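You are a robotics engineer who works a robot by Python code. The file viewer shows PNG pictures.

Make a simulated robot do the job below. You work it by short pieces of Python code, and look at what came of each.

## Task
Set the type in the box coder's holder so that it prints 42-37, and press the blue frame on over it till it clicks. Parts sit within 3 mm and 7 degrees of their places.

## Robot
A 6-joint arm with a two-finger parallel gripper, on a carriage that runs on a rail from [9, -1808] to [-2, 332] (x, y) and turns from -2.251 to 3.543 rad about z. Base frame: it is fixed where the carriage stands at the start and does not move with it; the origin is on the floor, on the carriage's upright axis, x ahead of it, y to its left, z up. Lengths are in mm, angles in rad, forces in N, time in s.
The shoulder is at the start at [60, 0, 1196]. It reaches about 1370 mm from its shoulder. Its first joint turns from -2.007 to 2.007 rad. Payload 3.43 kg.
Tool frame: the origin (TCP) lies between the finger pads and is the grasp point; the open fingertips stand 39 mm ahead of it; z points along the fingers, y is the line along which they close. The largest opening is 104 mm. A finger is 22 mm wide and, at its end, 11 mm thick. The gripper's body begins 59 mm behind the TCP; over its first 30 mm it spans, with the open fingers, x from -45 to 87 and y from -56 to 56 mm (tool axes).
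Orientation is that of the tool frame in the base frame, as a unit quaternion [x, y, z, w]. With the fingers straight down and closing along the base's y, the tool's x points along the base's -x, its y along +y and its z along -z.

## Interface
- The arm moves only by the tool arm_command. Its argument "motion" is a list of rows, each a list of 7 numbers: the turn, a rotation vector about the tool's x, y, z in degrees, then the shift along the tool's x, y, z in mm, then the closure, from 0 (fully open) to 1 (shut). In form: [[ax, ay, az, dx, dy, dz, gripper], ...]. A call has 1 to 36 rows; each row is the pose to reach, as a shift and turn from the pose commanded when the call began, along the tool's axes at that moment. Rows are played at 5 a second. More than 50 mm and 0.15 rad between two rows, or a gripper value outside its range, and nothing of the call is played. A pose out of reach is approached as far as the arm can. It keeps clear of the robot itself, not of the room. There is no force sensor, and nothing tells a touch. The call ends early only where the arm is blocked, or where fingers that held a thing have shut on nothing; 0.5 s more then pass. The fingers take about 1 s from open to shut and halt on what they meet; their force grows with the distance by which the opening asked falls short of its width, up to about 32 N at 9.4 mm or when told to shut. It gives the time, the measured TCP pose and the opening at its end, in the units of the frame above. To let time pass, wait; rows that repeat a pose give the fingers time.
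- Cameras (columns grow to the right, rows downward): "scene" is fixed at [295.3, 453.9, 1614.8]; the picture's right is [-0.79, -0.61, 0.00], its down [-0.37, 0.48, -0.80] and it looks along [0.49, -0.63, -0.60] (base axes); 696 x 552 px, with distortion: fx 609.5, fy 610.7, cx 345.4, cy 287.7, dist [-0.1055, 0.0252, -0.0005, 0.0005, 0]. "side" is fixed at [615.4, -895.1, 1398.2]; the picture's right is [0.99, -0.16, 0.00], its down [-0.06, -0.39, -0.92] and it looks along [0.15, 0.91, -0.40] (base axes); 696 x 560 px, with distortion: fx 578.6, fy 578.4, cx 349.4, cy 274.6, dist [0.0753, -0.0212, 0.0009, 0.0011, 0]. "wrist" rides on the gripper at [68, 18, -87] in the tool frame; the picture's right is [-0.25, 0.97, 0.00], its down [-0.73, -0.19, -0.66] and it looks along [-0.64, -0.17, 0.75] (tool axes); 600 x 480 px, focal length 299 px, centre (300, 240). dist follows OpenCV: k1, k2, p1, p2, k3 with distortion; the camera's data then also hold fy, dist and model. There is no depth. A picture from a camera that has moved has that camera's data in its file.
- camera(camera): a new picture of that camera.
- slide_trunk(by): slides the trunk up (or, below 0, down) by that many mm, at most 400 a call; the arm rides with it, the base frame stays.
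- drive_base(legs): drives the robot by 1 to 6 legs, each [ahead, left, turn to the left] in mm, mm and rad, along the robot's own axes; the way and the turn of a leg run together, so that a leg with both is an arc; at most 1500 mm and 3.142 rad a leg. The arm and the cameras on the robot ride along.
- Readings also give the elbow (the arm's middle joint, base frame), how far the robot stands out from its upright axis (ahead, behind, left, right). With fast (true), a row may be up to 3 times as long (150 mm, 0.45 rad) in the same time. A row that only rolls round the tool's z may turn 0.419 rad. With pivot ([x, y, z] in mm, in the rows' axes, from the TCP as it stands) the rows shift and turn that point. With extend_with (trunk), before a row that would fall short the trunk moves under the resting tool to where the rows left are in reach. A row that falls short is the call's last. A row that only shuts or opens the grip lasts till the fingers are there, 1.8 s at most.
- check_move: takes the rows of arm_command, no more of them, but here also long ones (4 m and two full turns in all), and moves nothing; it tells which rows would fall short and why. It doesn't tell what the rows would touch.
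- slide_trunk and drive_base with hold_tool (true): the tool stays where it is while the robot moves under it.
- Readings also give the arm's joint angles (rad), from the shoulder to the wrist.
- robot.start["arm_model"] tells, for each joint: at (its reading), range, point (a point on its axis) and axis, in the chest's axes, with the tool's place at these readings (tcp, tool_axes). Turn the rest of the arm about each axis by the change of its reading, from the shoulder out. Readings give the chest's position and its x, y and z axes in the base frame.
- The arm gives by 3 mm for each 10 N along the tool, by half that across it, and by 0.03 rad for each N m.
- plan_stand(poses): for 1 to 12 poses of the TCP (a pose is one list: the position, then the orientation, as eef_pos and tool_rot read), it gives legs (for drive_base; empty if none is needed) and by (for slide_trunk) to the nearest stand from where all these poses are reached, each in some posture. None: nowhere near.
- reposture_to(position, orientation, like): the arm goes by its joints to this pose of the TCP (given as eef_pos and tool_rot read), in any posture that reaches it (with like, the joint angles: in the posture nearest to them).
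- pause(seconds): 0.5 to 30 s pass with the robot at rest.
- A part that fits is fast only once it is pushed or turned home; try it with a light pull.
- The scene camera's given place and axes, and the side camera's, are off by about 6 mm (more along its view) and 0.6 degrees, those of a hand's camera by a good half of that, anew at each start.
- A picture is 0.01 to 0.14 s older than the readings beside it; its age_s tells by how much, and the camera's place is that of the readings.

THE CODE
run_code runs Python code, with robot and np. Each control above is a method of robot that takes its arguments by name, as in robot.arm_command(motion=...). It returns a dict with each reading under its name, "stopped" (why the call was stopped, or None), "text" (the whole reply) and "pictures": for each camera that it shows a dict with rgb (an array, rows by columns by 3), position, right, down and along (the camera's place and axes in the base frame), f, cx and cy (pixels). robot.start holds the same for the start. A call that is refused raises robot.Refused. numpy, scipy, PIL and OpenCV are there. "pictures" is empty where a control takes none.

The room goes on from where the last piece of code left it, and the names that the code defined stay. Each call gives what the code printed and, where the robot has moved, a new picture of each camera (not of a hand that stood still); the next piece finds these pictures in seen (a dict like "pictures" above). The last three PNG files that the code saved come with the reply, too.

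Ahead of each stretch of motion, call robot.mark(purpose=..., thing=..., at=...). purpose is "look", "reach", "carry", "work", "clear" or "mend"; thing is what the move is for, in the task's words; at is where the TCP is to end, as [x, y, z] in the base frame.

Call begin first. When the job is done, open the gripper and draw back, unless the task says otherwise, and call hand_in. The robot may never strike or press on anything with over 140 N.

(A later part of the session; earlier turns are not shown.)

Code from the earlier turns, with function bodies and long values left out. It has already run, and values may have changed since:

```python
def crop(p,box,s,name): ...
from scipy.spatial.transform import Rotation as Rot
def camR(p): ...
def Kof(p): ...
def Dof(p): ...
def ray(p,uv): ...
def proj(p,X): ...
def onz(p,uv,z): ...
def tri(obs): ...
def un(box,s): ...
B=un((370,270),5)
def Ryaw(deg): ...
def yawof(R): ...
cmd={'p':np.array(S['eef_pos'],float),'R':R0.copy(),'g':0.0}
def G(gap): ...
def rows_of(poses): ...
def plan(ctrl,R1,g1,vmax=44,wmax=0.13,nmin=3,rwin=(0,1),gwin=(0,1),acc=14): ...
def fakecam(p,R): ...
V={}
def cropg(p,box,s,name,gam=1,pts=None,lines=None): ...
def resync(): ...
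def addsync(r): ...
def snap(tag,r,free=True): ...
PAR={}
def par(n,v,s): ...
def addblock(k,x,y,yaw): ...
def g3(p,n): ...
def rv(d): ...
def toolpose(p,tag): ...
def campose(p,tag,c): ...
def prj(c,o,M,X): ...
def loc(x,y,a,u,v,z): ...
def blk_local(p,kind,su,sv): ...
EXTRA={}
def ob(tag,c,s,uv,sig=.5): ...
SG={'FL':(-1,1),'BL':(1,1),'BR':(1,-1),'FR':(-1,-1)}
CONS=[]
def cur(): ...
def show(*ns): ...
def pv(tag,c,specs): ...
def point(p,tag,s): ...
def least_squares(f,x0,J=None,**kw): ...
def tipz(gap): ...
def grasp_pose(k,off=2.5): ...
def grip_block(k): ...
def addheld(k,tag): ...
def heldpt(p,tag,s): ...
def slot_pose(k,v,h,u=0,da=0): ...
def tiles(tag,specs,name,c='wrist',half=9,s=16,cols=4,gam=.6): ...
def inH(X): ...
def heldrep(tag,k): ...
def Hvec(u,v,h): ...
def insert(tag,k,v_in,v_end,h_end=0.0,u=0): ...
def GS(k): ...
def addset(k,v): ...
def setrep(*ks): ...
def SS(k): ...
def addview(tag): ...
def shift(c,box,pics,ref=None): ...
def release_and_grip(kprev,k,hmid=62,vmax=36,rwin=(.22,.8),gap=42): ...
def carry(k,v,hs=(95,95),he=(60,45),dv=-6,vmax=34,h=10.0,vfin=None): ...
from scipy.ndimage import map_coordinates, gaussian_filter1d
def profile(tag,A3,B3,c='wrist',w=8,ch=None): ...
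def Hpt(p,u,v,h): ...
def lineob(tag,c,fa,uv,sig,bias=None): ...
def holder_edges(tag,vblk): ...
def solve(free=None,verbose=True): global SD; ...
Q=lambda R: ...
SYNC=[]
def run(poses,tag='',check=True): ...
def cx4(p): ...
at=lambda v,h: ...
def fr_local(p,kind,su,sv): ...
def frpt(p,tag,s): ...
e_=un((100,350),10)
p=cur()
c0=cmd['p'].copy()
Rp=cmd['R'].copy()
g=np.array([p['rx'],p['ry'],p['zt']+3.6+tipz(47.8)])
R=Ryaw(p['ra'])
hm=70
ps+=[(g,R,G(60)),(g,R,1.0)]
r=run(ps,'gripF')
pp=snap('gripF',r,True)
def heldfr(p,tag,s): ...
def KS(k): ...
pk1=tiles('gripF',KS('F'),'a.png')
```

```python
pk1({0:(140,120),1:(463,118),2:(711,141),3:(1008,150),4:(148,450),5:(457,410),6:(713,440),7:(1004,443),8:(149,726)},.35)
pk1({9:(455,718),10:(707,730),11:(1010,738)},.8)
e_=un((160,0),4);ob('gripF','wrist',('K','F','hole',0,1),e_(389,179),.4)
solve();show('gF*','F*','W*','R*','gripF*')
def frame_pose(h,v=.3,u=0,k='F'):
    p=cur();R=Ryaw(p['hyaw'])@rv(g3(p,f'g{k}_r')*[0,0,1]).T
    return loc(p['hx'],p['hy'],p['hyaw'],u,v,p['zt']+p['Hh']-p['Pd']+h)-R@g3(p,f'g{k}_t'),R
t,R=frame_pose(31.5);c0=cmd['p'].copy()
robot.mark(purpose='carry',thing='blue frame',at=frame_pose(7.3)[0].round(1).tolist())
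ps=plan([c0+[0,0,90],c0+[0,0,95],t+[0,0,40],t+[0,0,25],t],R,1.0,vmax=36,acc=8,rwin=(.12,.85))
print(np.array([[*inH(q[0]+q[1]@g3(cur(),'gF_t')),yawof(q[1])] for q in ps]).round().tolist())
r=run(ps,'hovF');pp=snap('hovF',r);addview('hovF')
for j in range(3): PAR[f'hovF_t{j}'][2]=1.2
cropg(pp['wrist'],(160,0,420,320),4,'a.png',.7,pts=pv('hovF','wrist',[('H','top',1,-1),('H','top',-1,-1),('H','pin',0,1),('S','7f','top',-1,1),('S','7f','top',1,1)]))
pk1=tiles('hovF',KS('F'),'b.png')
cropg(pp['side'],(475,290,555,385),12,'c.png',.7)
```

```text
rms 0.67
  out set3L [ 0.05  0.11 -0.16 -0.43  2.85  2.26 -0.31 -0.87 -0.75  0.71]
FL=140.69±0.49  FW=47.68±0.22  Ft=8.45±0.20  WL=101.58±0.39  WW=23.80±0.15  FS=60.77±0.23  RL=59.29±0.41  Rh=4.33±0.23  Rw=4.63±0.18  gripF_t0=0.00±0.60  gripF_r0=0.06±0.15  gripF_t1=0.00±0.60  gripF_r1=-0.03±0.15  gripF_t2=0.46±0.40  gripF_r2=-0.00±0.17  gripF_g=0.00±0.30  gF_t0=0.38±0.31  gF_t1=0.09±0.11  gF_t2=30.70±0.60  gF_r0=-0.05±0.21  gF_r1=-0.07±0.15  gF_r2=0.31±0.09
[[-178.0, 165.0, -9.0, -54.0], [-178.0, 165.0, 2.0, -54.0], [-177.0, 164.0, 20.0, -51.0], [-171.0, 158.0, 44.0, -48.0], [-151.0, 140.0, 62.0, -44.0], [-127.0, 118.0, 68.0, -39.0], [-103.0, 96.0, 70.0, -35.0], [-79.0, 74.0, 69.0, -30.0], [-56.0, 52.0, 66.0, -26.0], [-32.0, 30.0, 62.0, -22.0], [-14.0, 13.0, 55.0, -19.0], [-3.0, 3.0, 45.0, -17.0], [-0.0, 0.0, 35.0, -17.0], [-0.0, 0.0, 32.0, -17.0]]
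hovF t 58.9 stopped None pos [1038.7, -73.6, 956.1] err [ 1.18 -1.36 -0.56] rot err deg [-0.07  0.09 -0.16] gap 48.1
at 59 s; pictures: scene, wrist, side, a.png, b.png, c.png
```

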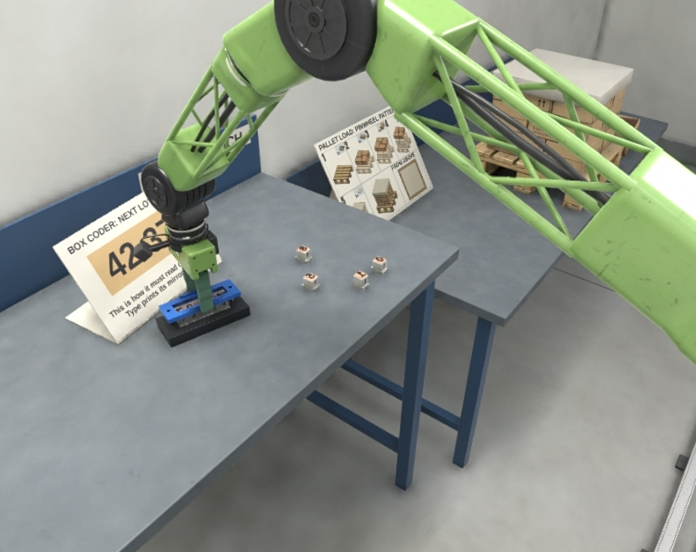

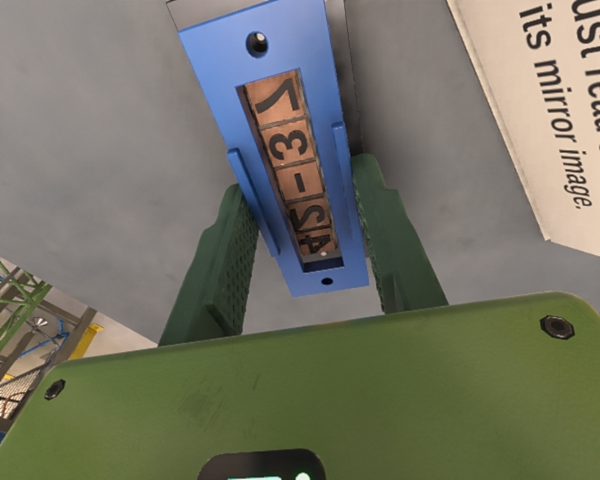

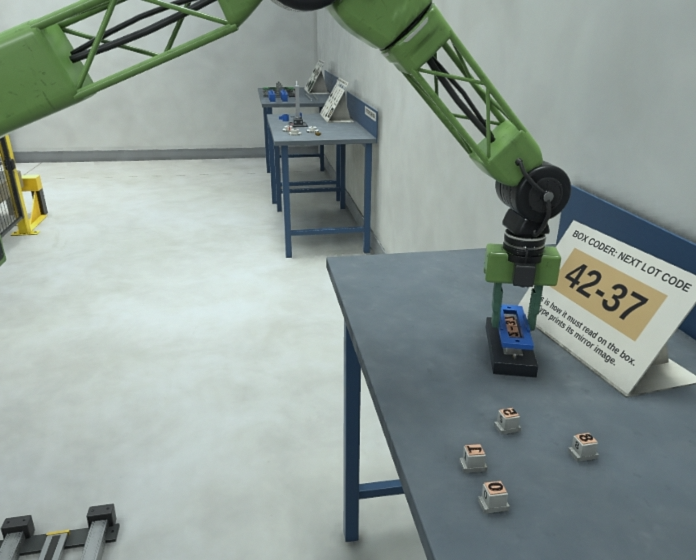

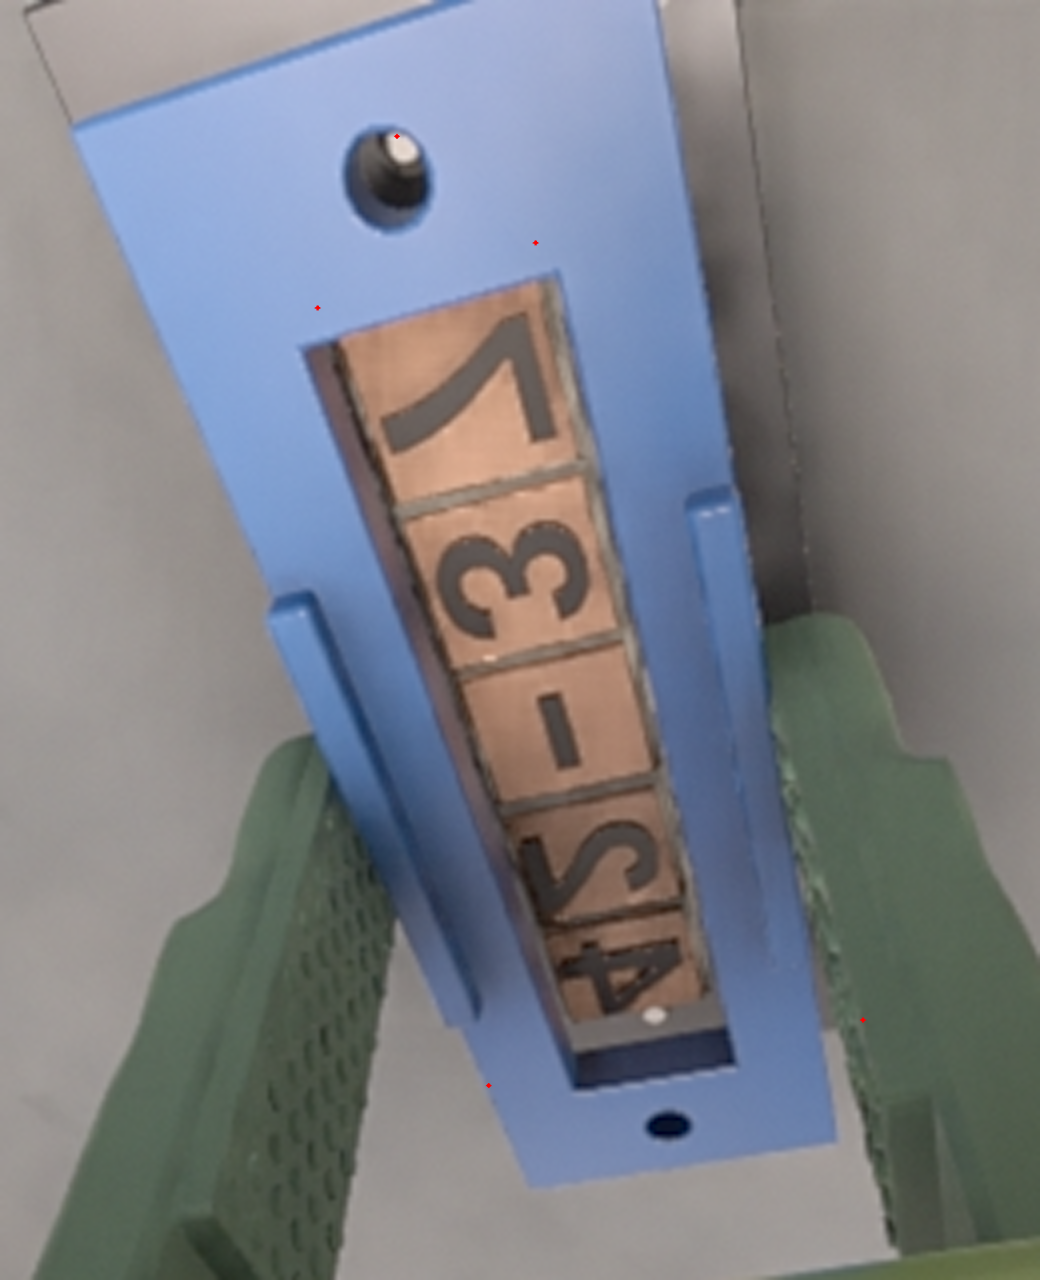

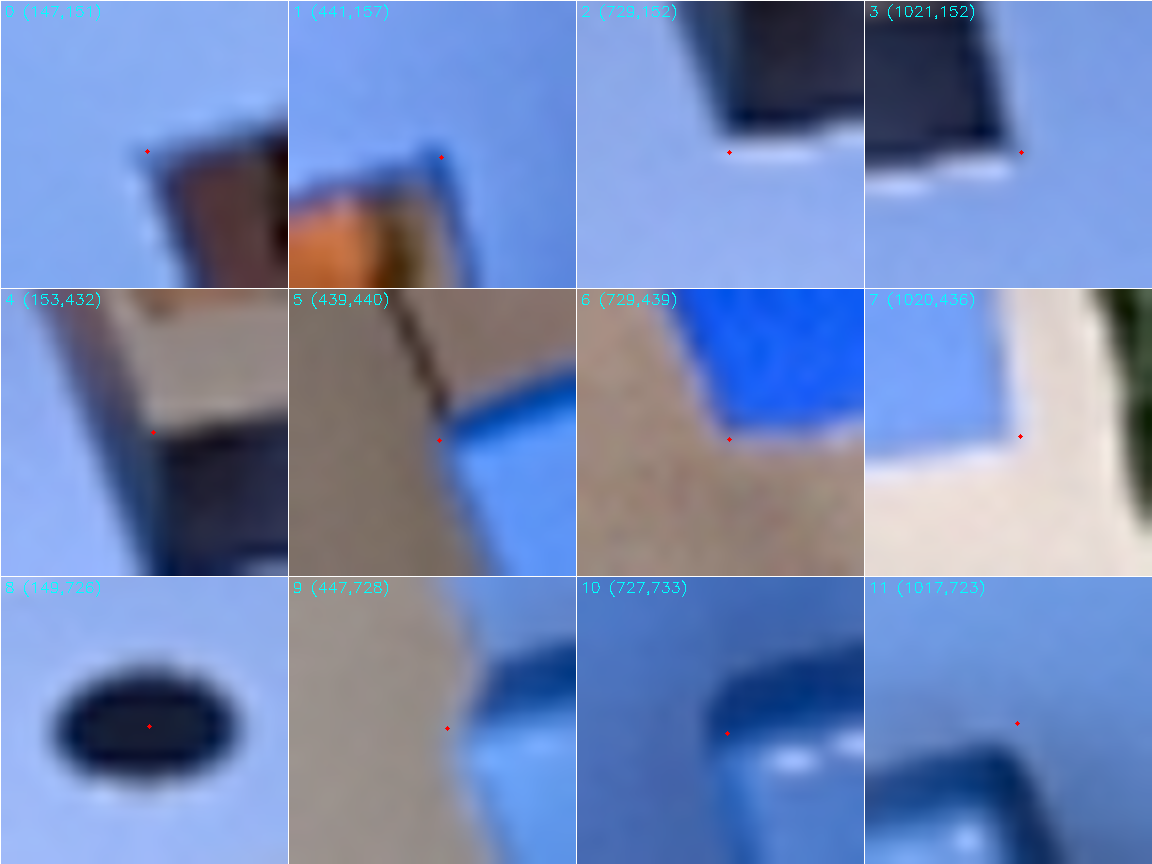

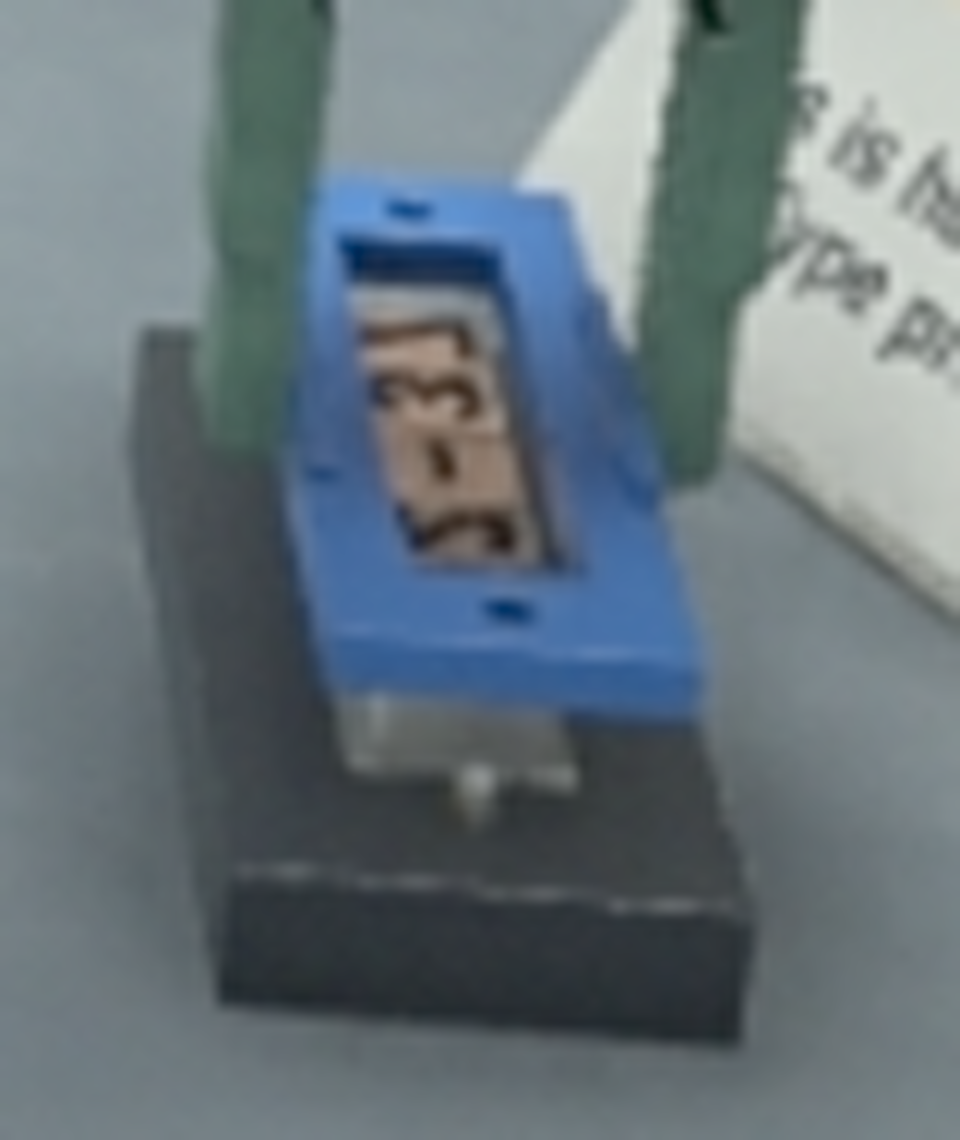

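```python
def blob(tag,uv,rad=6):
    im=V[tag][0]['wrist']['rgb'].astype(float);x,y=int(round(uv[0])),int(round(uv[1]));t=im[y-rad:y+rad+1,x-rad:x+rad+1].min(2)
    m=np.clip((t-(.62*t.max()))/(.2*t.max()),0,1);Y,X=np.mgrid[y-rad:y+rad+1,x-rad:x+rad+1];return np.array([(m*X).sum(),(m*Y).sum()])/m.sum()
e_=un((160,0),4)
print(e_(402,147),e_(654,1015),blob('hovF',e_(402,147),5),blob('hovF',e_(654,1015),4))
ob('hovF','wrist',('H','pin',0,1),e_(402,147),.35);ob('hovF','wrist',('H','pin',0,-1),blob('hovF',e_(654,1015),4),.3);ob('hovF','wrist',('H','top',-1,1),e_(24,11),.5)
solve()
def edges(tag,lst):
    p=cur();out=[]
    for nm,sg,v0,v1 in lst:
        s,pr,m,n,_=profile(tag,Hpt(p,sg*p['HW']/2,v0,0),Hpt(p,sg*p['HW']/2,v1,0),w=7)
        rd=gaussian_filter1d(pr,6,order=2)*100;rd[np.abs(s)>3]=-9;i=np.argmax(rd);out.append((nm,v0,float(round(s[i],1)),float(round(rd[i],1))))
        if rd[i]>4: lineob(tag,'wrist',lambda p,sg=sg:(Hpt(p,sg*p['HW']/2,-50,0),Hpt(p,sg*p['HW']/2,20,0)),m+n*s[i],.3,nm if nm=='eL' or v0<20 else None)
    print(out)
edges('hovF',[('eL',-1,70,78),('eR',1,5,22),('eR',1,22,38),('eR',1,38,54),('eR',1,54,66)])
solve()
def frrep(tag,k='F'):
    p=cur();Cn=np.array([inH(point(p,tag,('K',k,'wb',*SG[n]))) for n in SG]);d=Cn[0]-Cn[3];ya=np.degrees(np.arctan2(-d[0],d[1]))
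    print('window corners',Cn.round(2).tolist(),'centre',Cn.mean(0),'yaw',ya.round(2));return Cn.mean(0),ya
frrep('hovF');show('hovF*')
```

```text
(260.125, 36.375) (323.125, 253.375) [260.55  35.84] [323.05 253.41]
rms 0.68
  out set3L [ 0.05  0.1  -0.17 -0.44  2.86  2.27 -0.3  -0.86 -0.73  0.72]
[('eL', 70, 0.1, 26.2), ('eR', 5, -0.2, 3.1), ('eR', 22, 0.5, 7.9), ('eR', 38, 0.5, 16.5), ('eR', 54, 0.9, 23.6)]
rms 0.68
  out set3L [ 0.04  0.09 -0.18 -0.44  2.87  2.29 -0.29 -0.85 -0.73  0.73]
window corners [[-10.69, 51.02, 30.75], [13.11, 50.97, 30.67], [12.93, -50.61, 31.14], [-10.87, -50.57, 31.22]] centre [ 1.12  0.2  30.94] yaw -0.1
hovF_t0=0.01±0.26  hovF_r0=-0.07±0.13  hovF_t1=0.98±0.25  hovF_r1=0.11±0.16  hovF_t2=0.01±0.30  hovF_r2=0.10±0.09  hovF_g=0.00±0.30
at 59 s; pictures: none, as the robot has not moved
```

```python
c,ya=frrep('hovF');cF=cmd['p'].copy();RF=Rot.from_euler('z',-ya-.05,degrees=True).as_matrix()@cmd['R'];cFm=c.copy()
atF=lambda h,u=-.05,v=.2,g=1.0:(cF+Hvec(u-cFm[0],v-cFm[1],h-cFm[2]),RF,g)
robot.mark(purpose='carry',thing='blue frame',at=atF(7.3)[0].round(1).tolist())
r=run([atF(h) for h in(30,28,26,24,21,18)],'lowF');pp=snap('lowF',r,False);addview('lowF')
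for j in range(3): PAR[f'lowF_t{j}'][2]=1.2
cropg(pp['wrist'],(150,0,410,320),4,'a.png',.7,pts=pv('lowF','wrist',[('H','top',1,-1),('H','top',-1,1),('H','pin',0,1)]))
cropg(pp['side'],(475,290,555,385),12,'c.png',.7)
```

```text
window corners [[-10.69, 51.02, 30.75], [13.11, 50.97, 30.67], [12.93, -50.61, 31.14], [-10.87, -50.57, 31.22]] centre [ 1.12  0.2  30.94] yaw -0.1
lowF t 60.4 stopped None pos [1036.1, -72.7, 944.5] err [-0.3  -0.81  0.79] rot err deg [-0.07  0.09 -0.21] gap 48.1
at 60 s; pictures: scene, wrist, side, a.png, c.png
```

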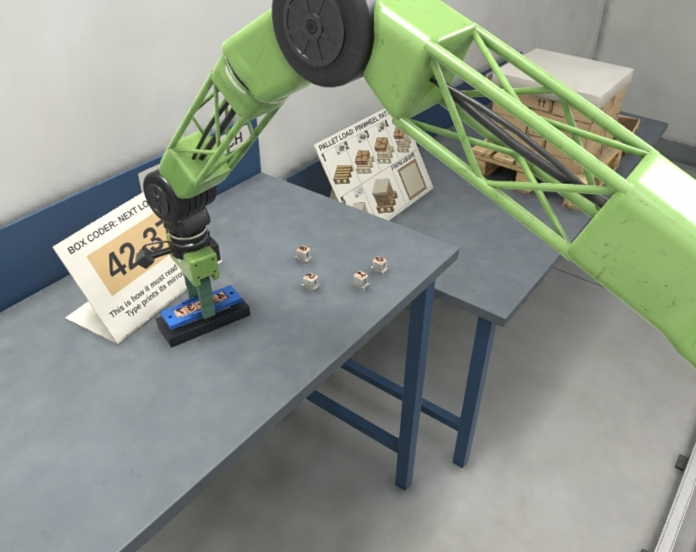

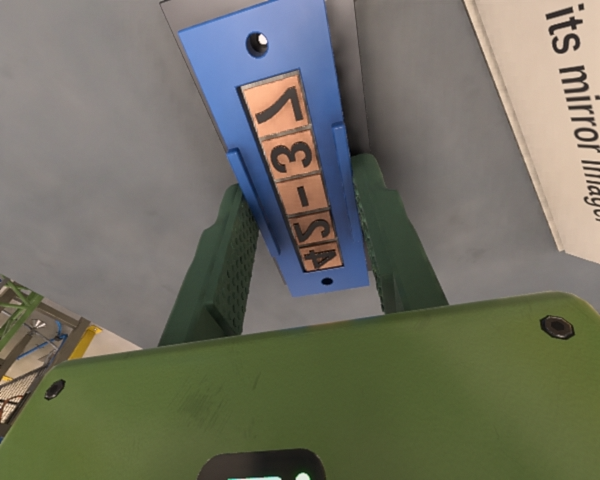

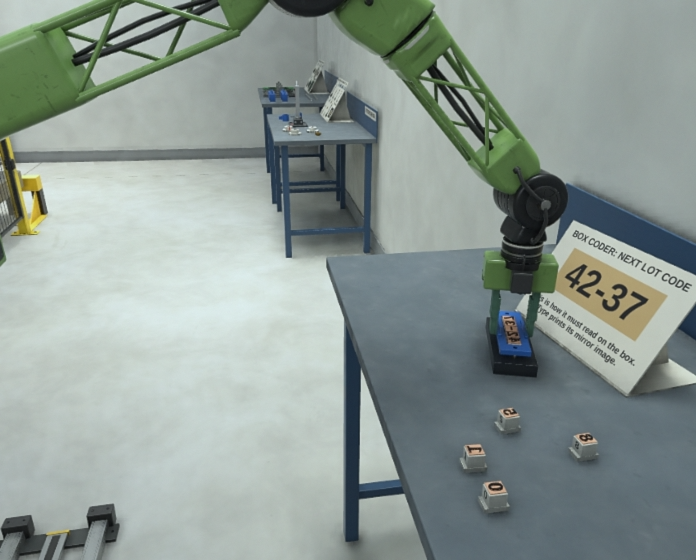

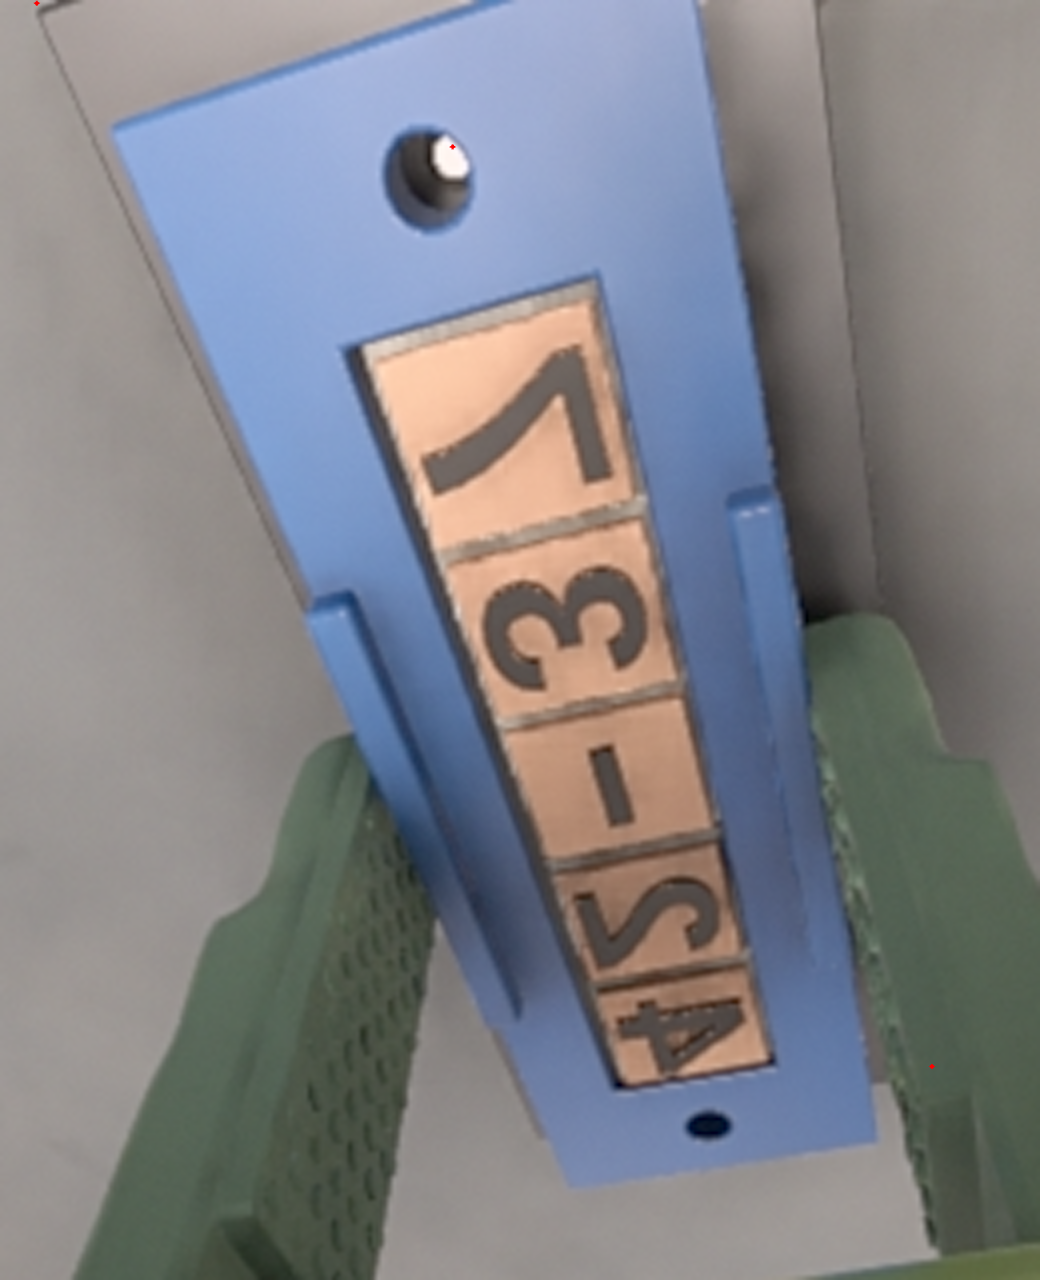

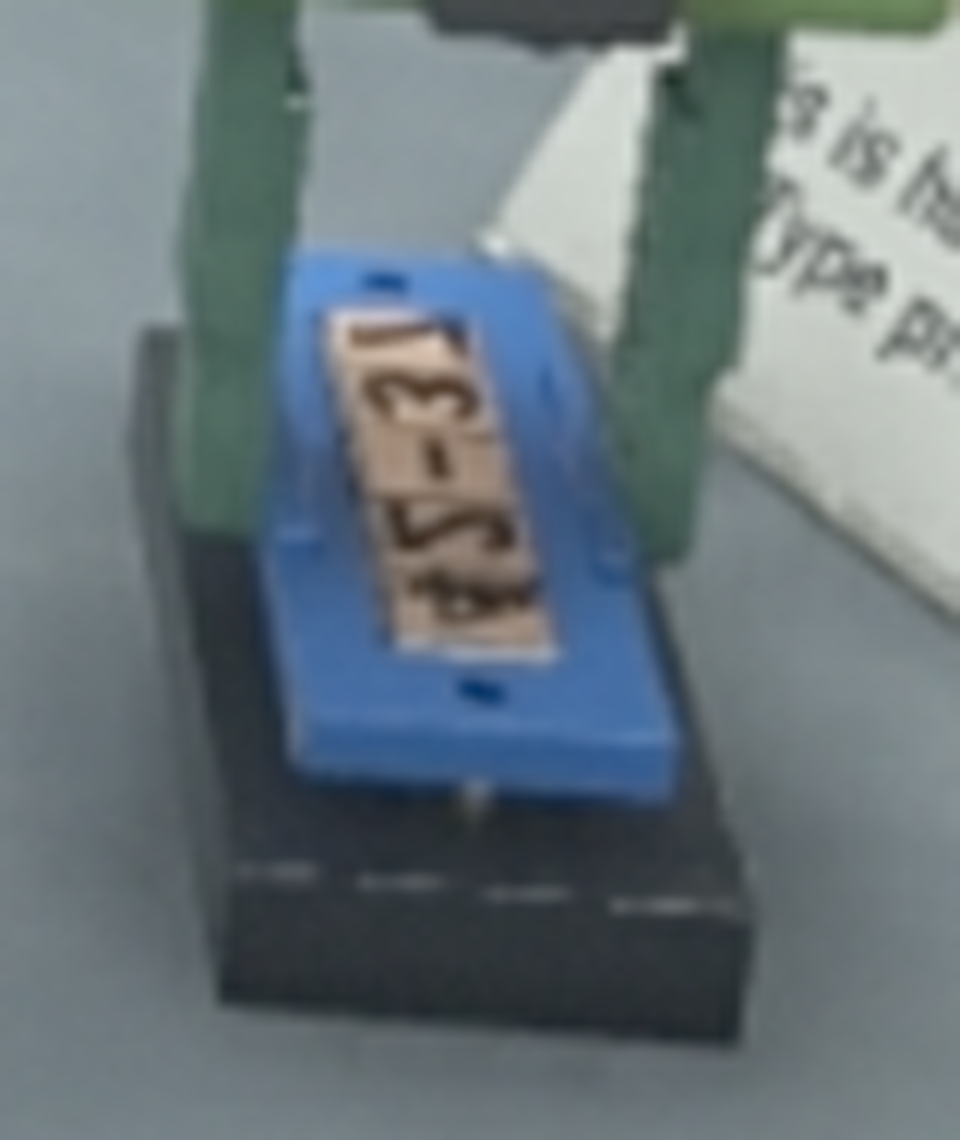

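```python
robot.mark(purpose='work',thing='blue frame',at=atF(7.3)[0].round(1).tolist())
r=run([atF(h,u=0,v=.1) for h in(16,13.5,11,8.5,6,3.5,1.5,0,0)],'pressF');pp=snap('pressF',r,False);addview('pressF')
for j in range(3): PAR[f'pressF_t{j}'][2]=1.2
print('seat TCP z',frame_pose(7.3)[0])
cropg(pp['wrist'],(140,0,400,320),4,'a.png',.7,pts=pv('pressF','wrist',[('H','top',1,-1),('H','top',-1,-1),('H','top',-1,1),('H','pin',0,1),('H','pin',0,-1)]+KS('F')[5:9]))
cropg(pp['scene'],(145,275,275,365),8,'b.png',.8)
cropg(pp['side'],(475,290,555,385),12,'c.png',.7)
```

```text
pressF t 62.3 stopped None pos [1037.1, -72.6, 933.4] err [ 0.68 -0.6   7.69] rot err deg [ 0.09  0.07 -0.05] gap 48.1
seat TCP z [1037.52  -72.26  932.46]
at 62 s; pictures: scene, wrist, side, a.png, b.png, c.png
```

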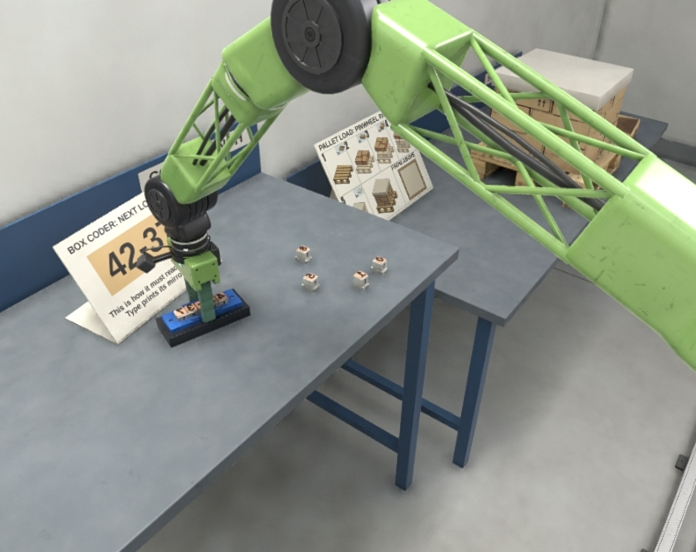

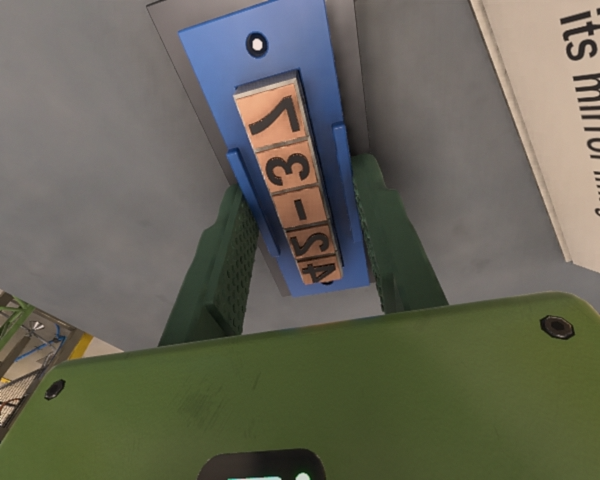

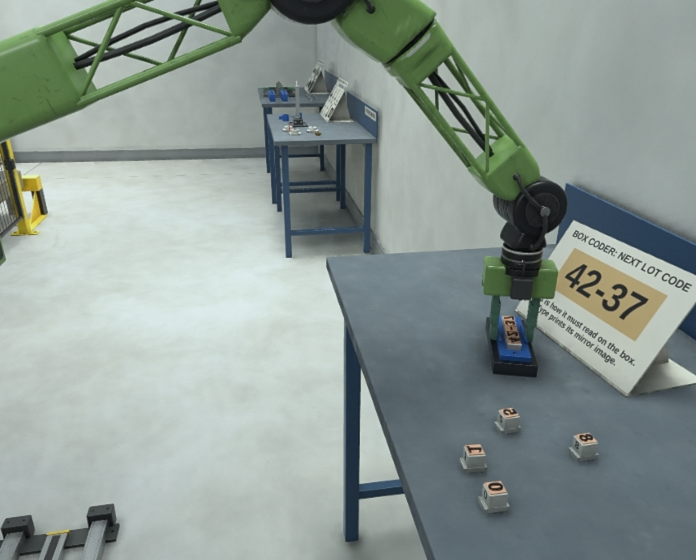

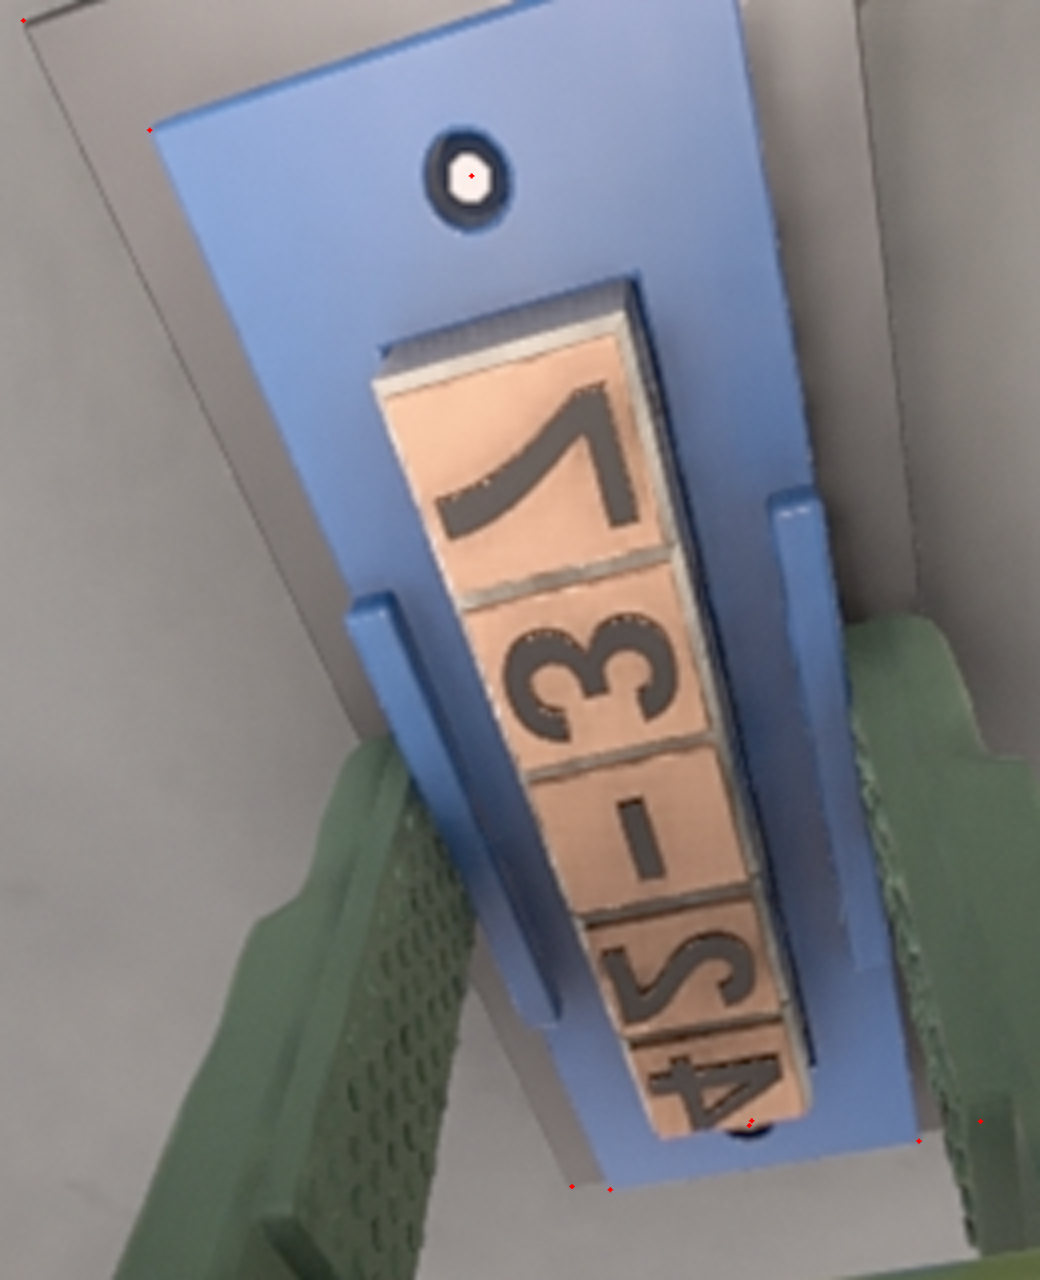

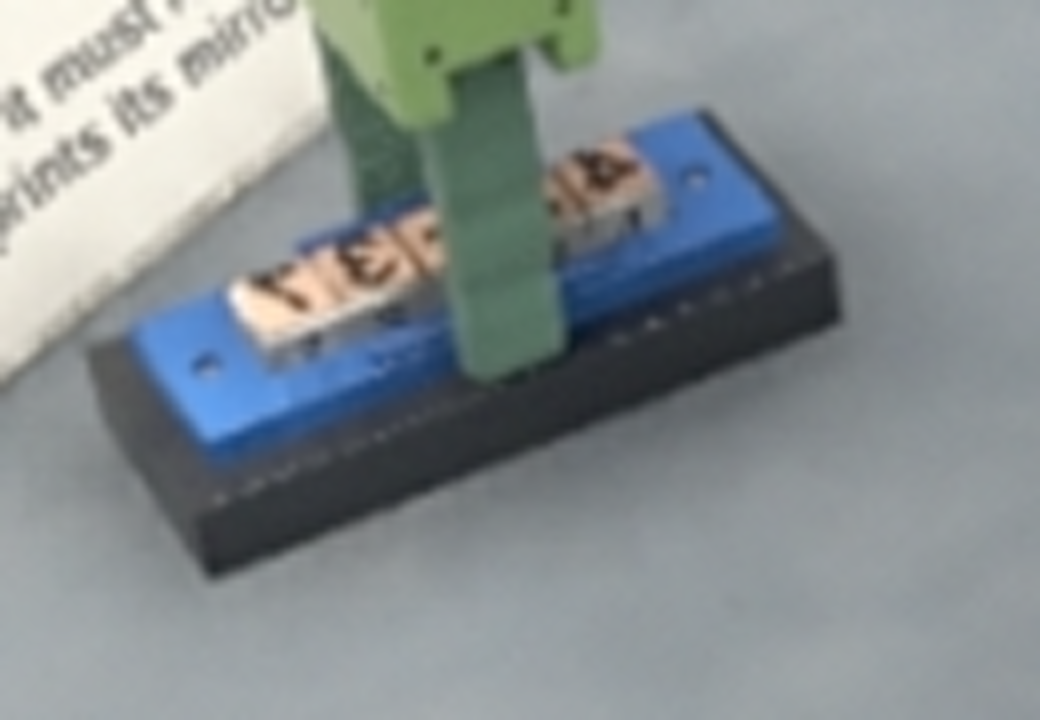

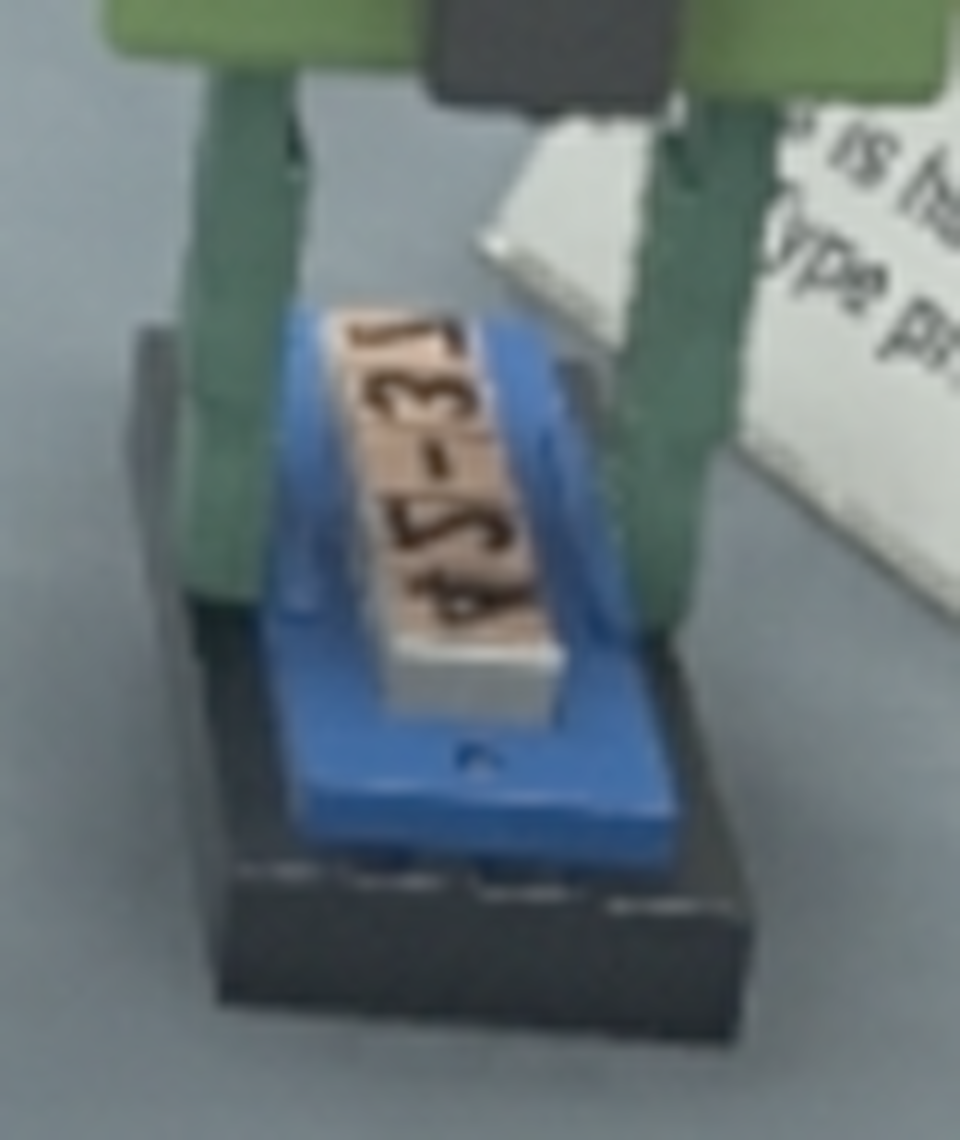

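```python
e_=un((140,0),4)
ob('pressF','wrist',('H','pin',0,1),blob('pressF',e_(469,177),9),.3);ob('pressF','wrist',('H','top',-1,1),e_(25,22),.4);ob('pressF','wrist',('H','top',-1,-1),e_(571,1186),.5)
ob('pressF','wrist',('S','7f','top',-1,1),e_(371,381),.4);ob('pressF','wrist',('S','7f','top',1,1),e_(626,309),.4)
solve();edges('pressF',[('eL',-1,20,35),('eL',-1,35,55),('eL',-1,55,76),('eR',1,10,22),('eR',1,22,38),('eR',1,38,54),('eR',1,54,66)]);solve();frrep('pressF');show('Pd','pressF*')
robot.mark(purpose='work',thing='blue frame',at=atF(7.3)[0].round(1).tolist())
r=run([atF(h,u=0,v=.1) for h in(2.5,5.5,8,9.8,9.8)],'pullF');pp=snap('pullF',r,False)
ref=V['pressF'][0]
for b in [(250,95,300,140),(258,150,312,190),(290,228,335,278),(450,120,600,270),(142,0,175,40)]: print(b,shift('wrist',b,pp,ref))
print('side frame end',shift('side',(495,352,535,363),pp,ref),'side hand',shift('side',(480,240,560,300),pp,ref))
cropg(pp['wrist'],(140,0,400,320),4,'a.png',.7)
cropg(pp['side'],(475,290,555,385),12,'c.png',.7)
```

```text
rms 0.68
  out set3L [ 0.09  0.14 -0.13 -0.41  2.88  2.3  -0.28 -0.83 -0.71  0.78]
[('eL', 20, 0.1, 15.2), ('eL', 35, -0.1, 18.9), ('eL', 55, -0.1, 24.1), ('eR', 10, 0.1, 7.6), ('eR', 22, 0.1, 13.3), ('eR', 38, 0.1, 21.5), ('eR', 54, 0.2, 27.4)]
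rms 0.68
  out set3L [ 0.08  0.14 -0.14 -0.41  2.95  2.36 -0.22 -0.78 -0.67  0.81]
window corners [[-11.85, 50.85, 8.48], [11.94, 50.84, 8.4], [11.89, -50.73, 8.49], [-11.91, -50.71, 8.57]] centre [0.02 0.06 8.49] yaw -0.03
Pd=7.53±0.13  pressF_t0=0.47±0.23  pressF_r0=0.06±0.13  pressF_t1=0.05±0.21  pressF_r1=0.14±0.14  pressF_t2=0.24±0.26  pressF_r2=0.06±0.09  pressF_g=0.00±0.30
pullF t 63.4 stopped None pos [1037.1, -72.6, 933.5] err [ 0.68 -0.6  -2.01] rot err deg [ 0.09  0.07 -0.05] gap 48.1
(250, 95, 300, 140) (0.998, array([-0.1 ,  0.05], dtype=float32))
(258, 150, 312, 190) (0.998, array([-0.1 , -0.01], dtype=float32))
(290, 228, 335, 278) (0.993, array([-0.09, -0.02], dtype=float32))
(450, 120, 600, 270) (0.999, array([0.06, 0.05], dtype=float32))
(142, 0, 175, 40) (0.984, array([-0.08,  0.04], dtype=float32))
side frame end (0.999, array([-0.04,  0.01], dtype=float32)) side hand (1.0, array([ 0.03, -0.02], dtype=float32))
at 63 s; pictures: scene, wrist, side, a.png, c.png
```

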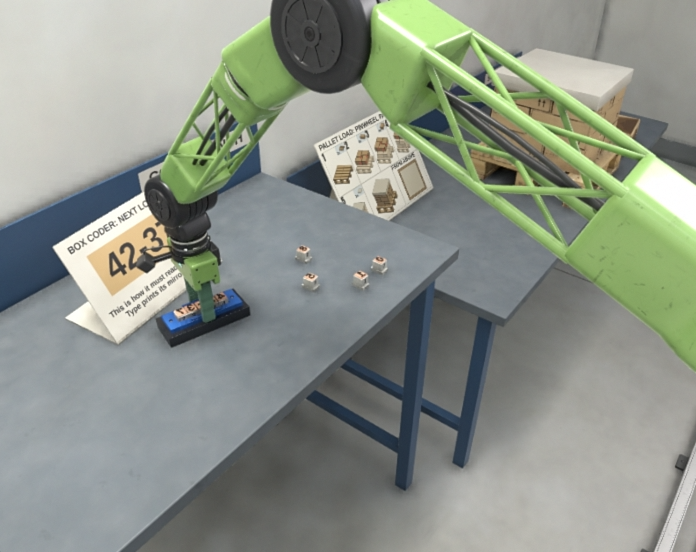

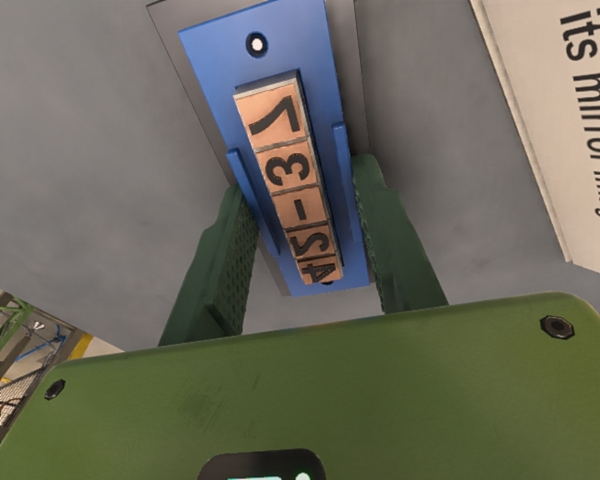

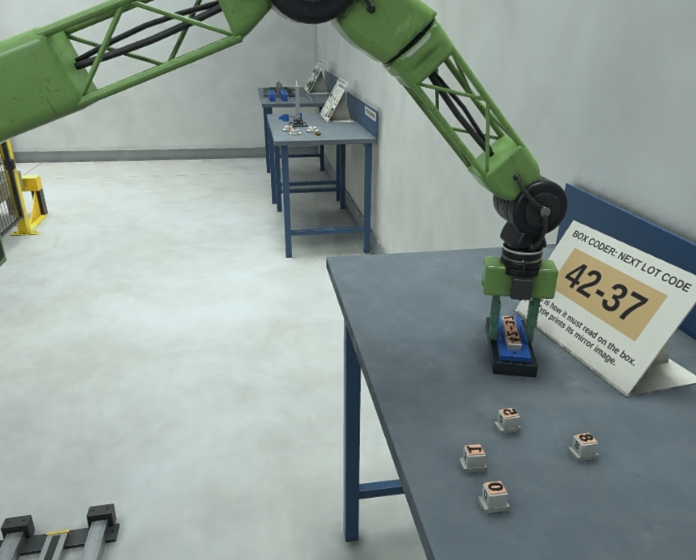

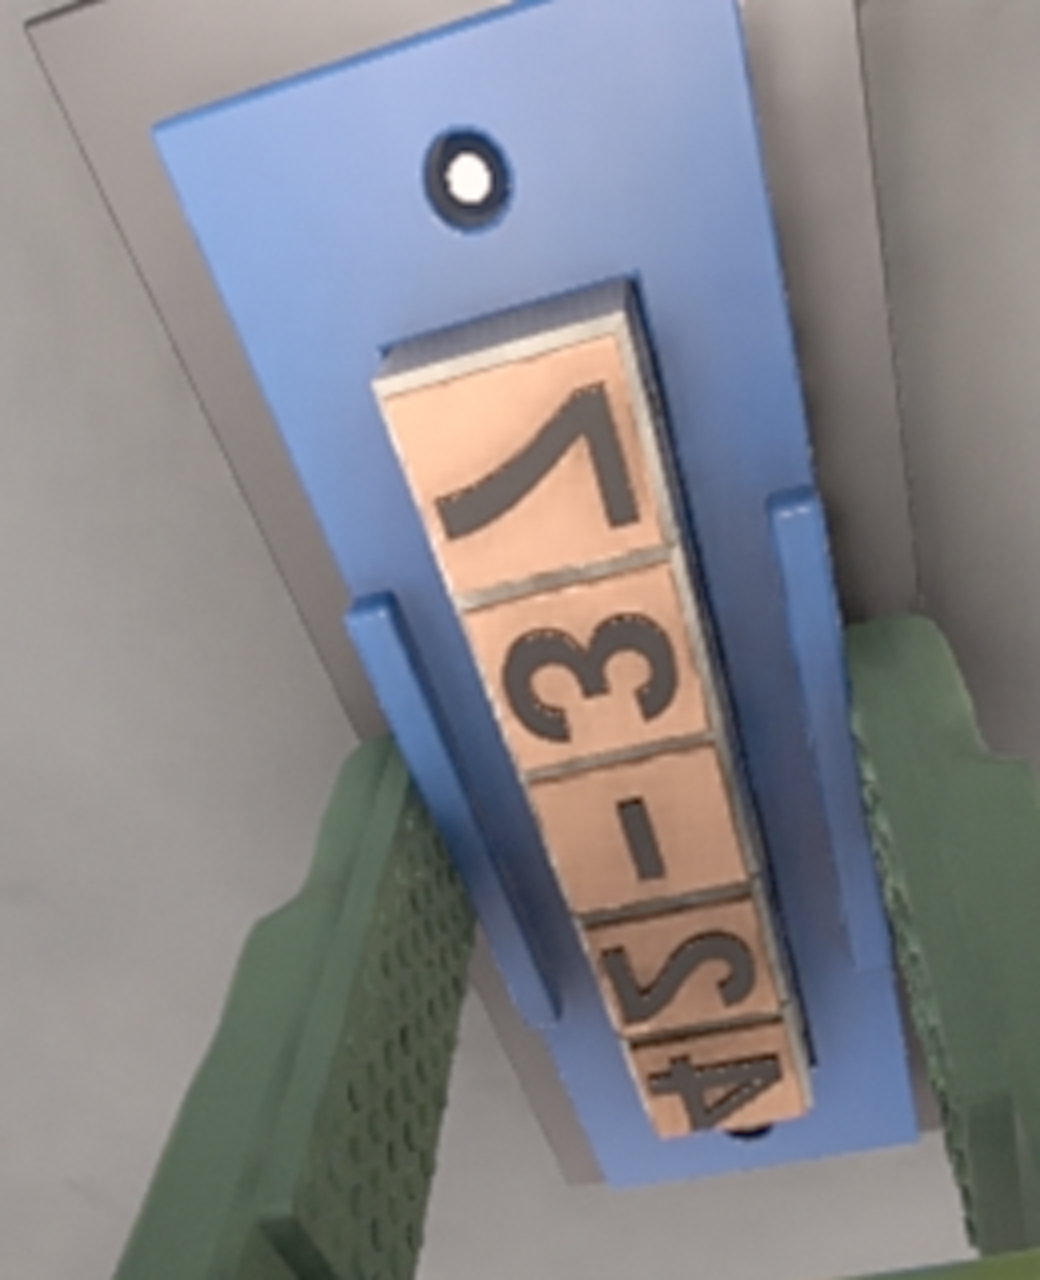

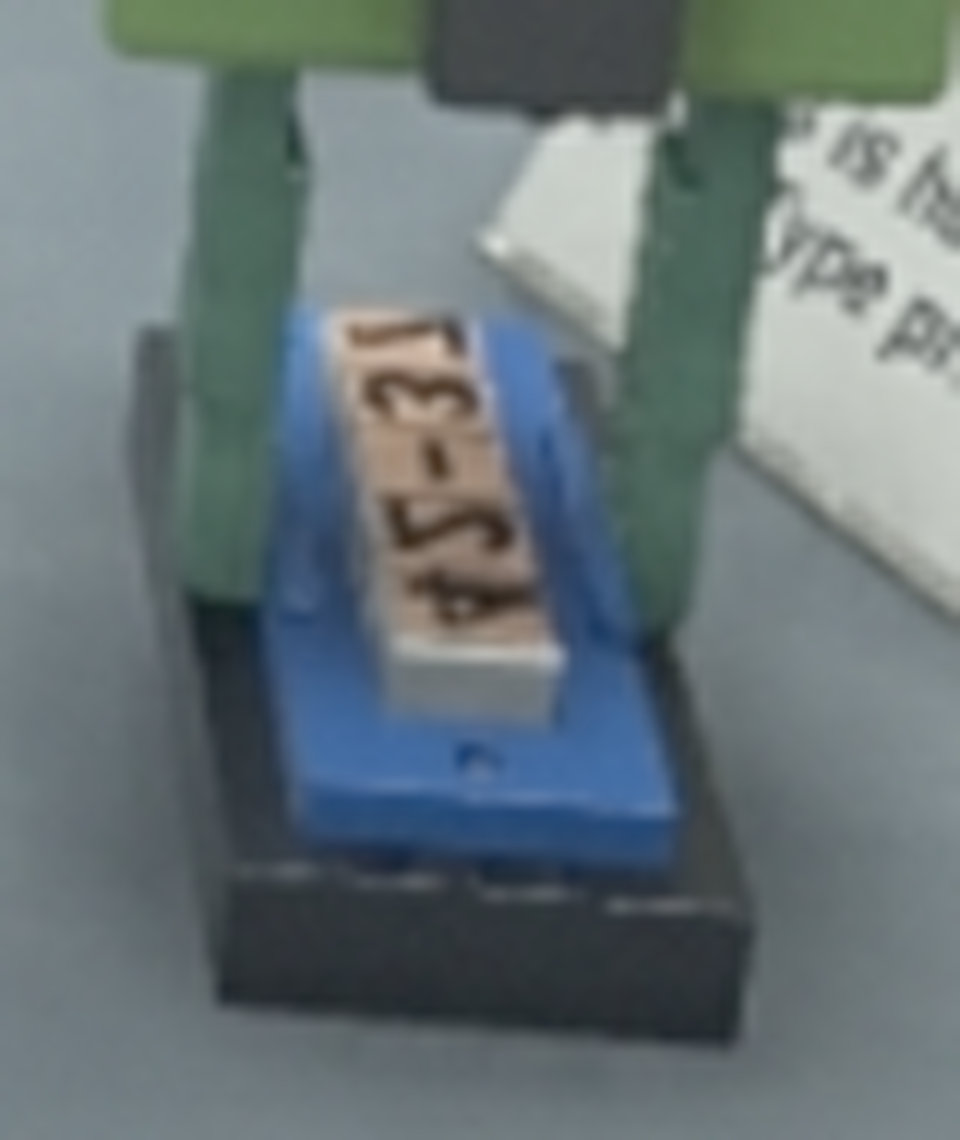

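```python
r=run([atF(h,u=0,v=.1) for h in(10.6,11.3)],'pullF2');pp=snap('pullF2',r,False)
for b in [(250,95,300,140),(258,150,312,190),(290,228,335,278),(450,120,600,270),(142,0,175,40)]: print(b,shift('wrist',b,pp,ref))
print('side frame end',shift('side',(495,352,535,363),pp,ref),'side hand',shift('side',(480,240,560,300),pp,ref))
```

```text
pullF2 t 63.9 stopped None pos [1037.1, -72.6, 933.5] err [ 0.68 -0.6  -3.51] rot err deg [ 0.09  0.07 -0.05] gap 48.1
(250, 95, 300, 140) (1.0, array([-0.01, -0.01], dtype=float32))
(258, 150, 312, 190) (0.999, array([-0.04, -0.03], dtype=float32))
(290, 228, 335, 278) (0.996, array([-0.06, -0.03], dtype=float32))
(450, 120, 600, 270) (1.0, array([ 0.03, -0.01], dtype=float32))
(142, 0, 175, 40) (0.994, array([-0.05,  0.01], dtype=float32))
side frame end (1.0, array([-0.03, -0.  ], dtype=float32)) side hand (1.0, array([-0.  , -0.02], dtype=float32))
at 64 s; pictures: scene, wrist, side
```

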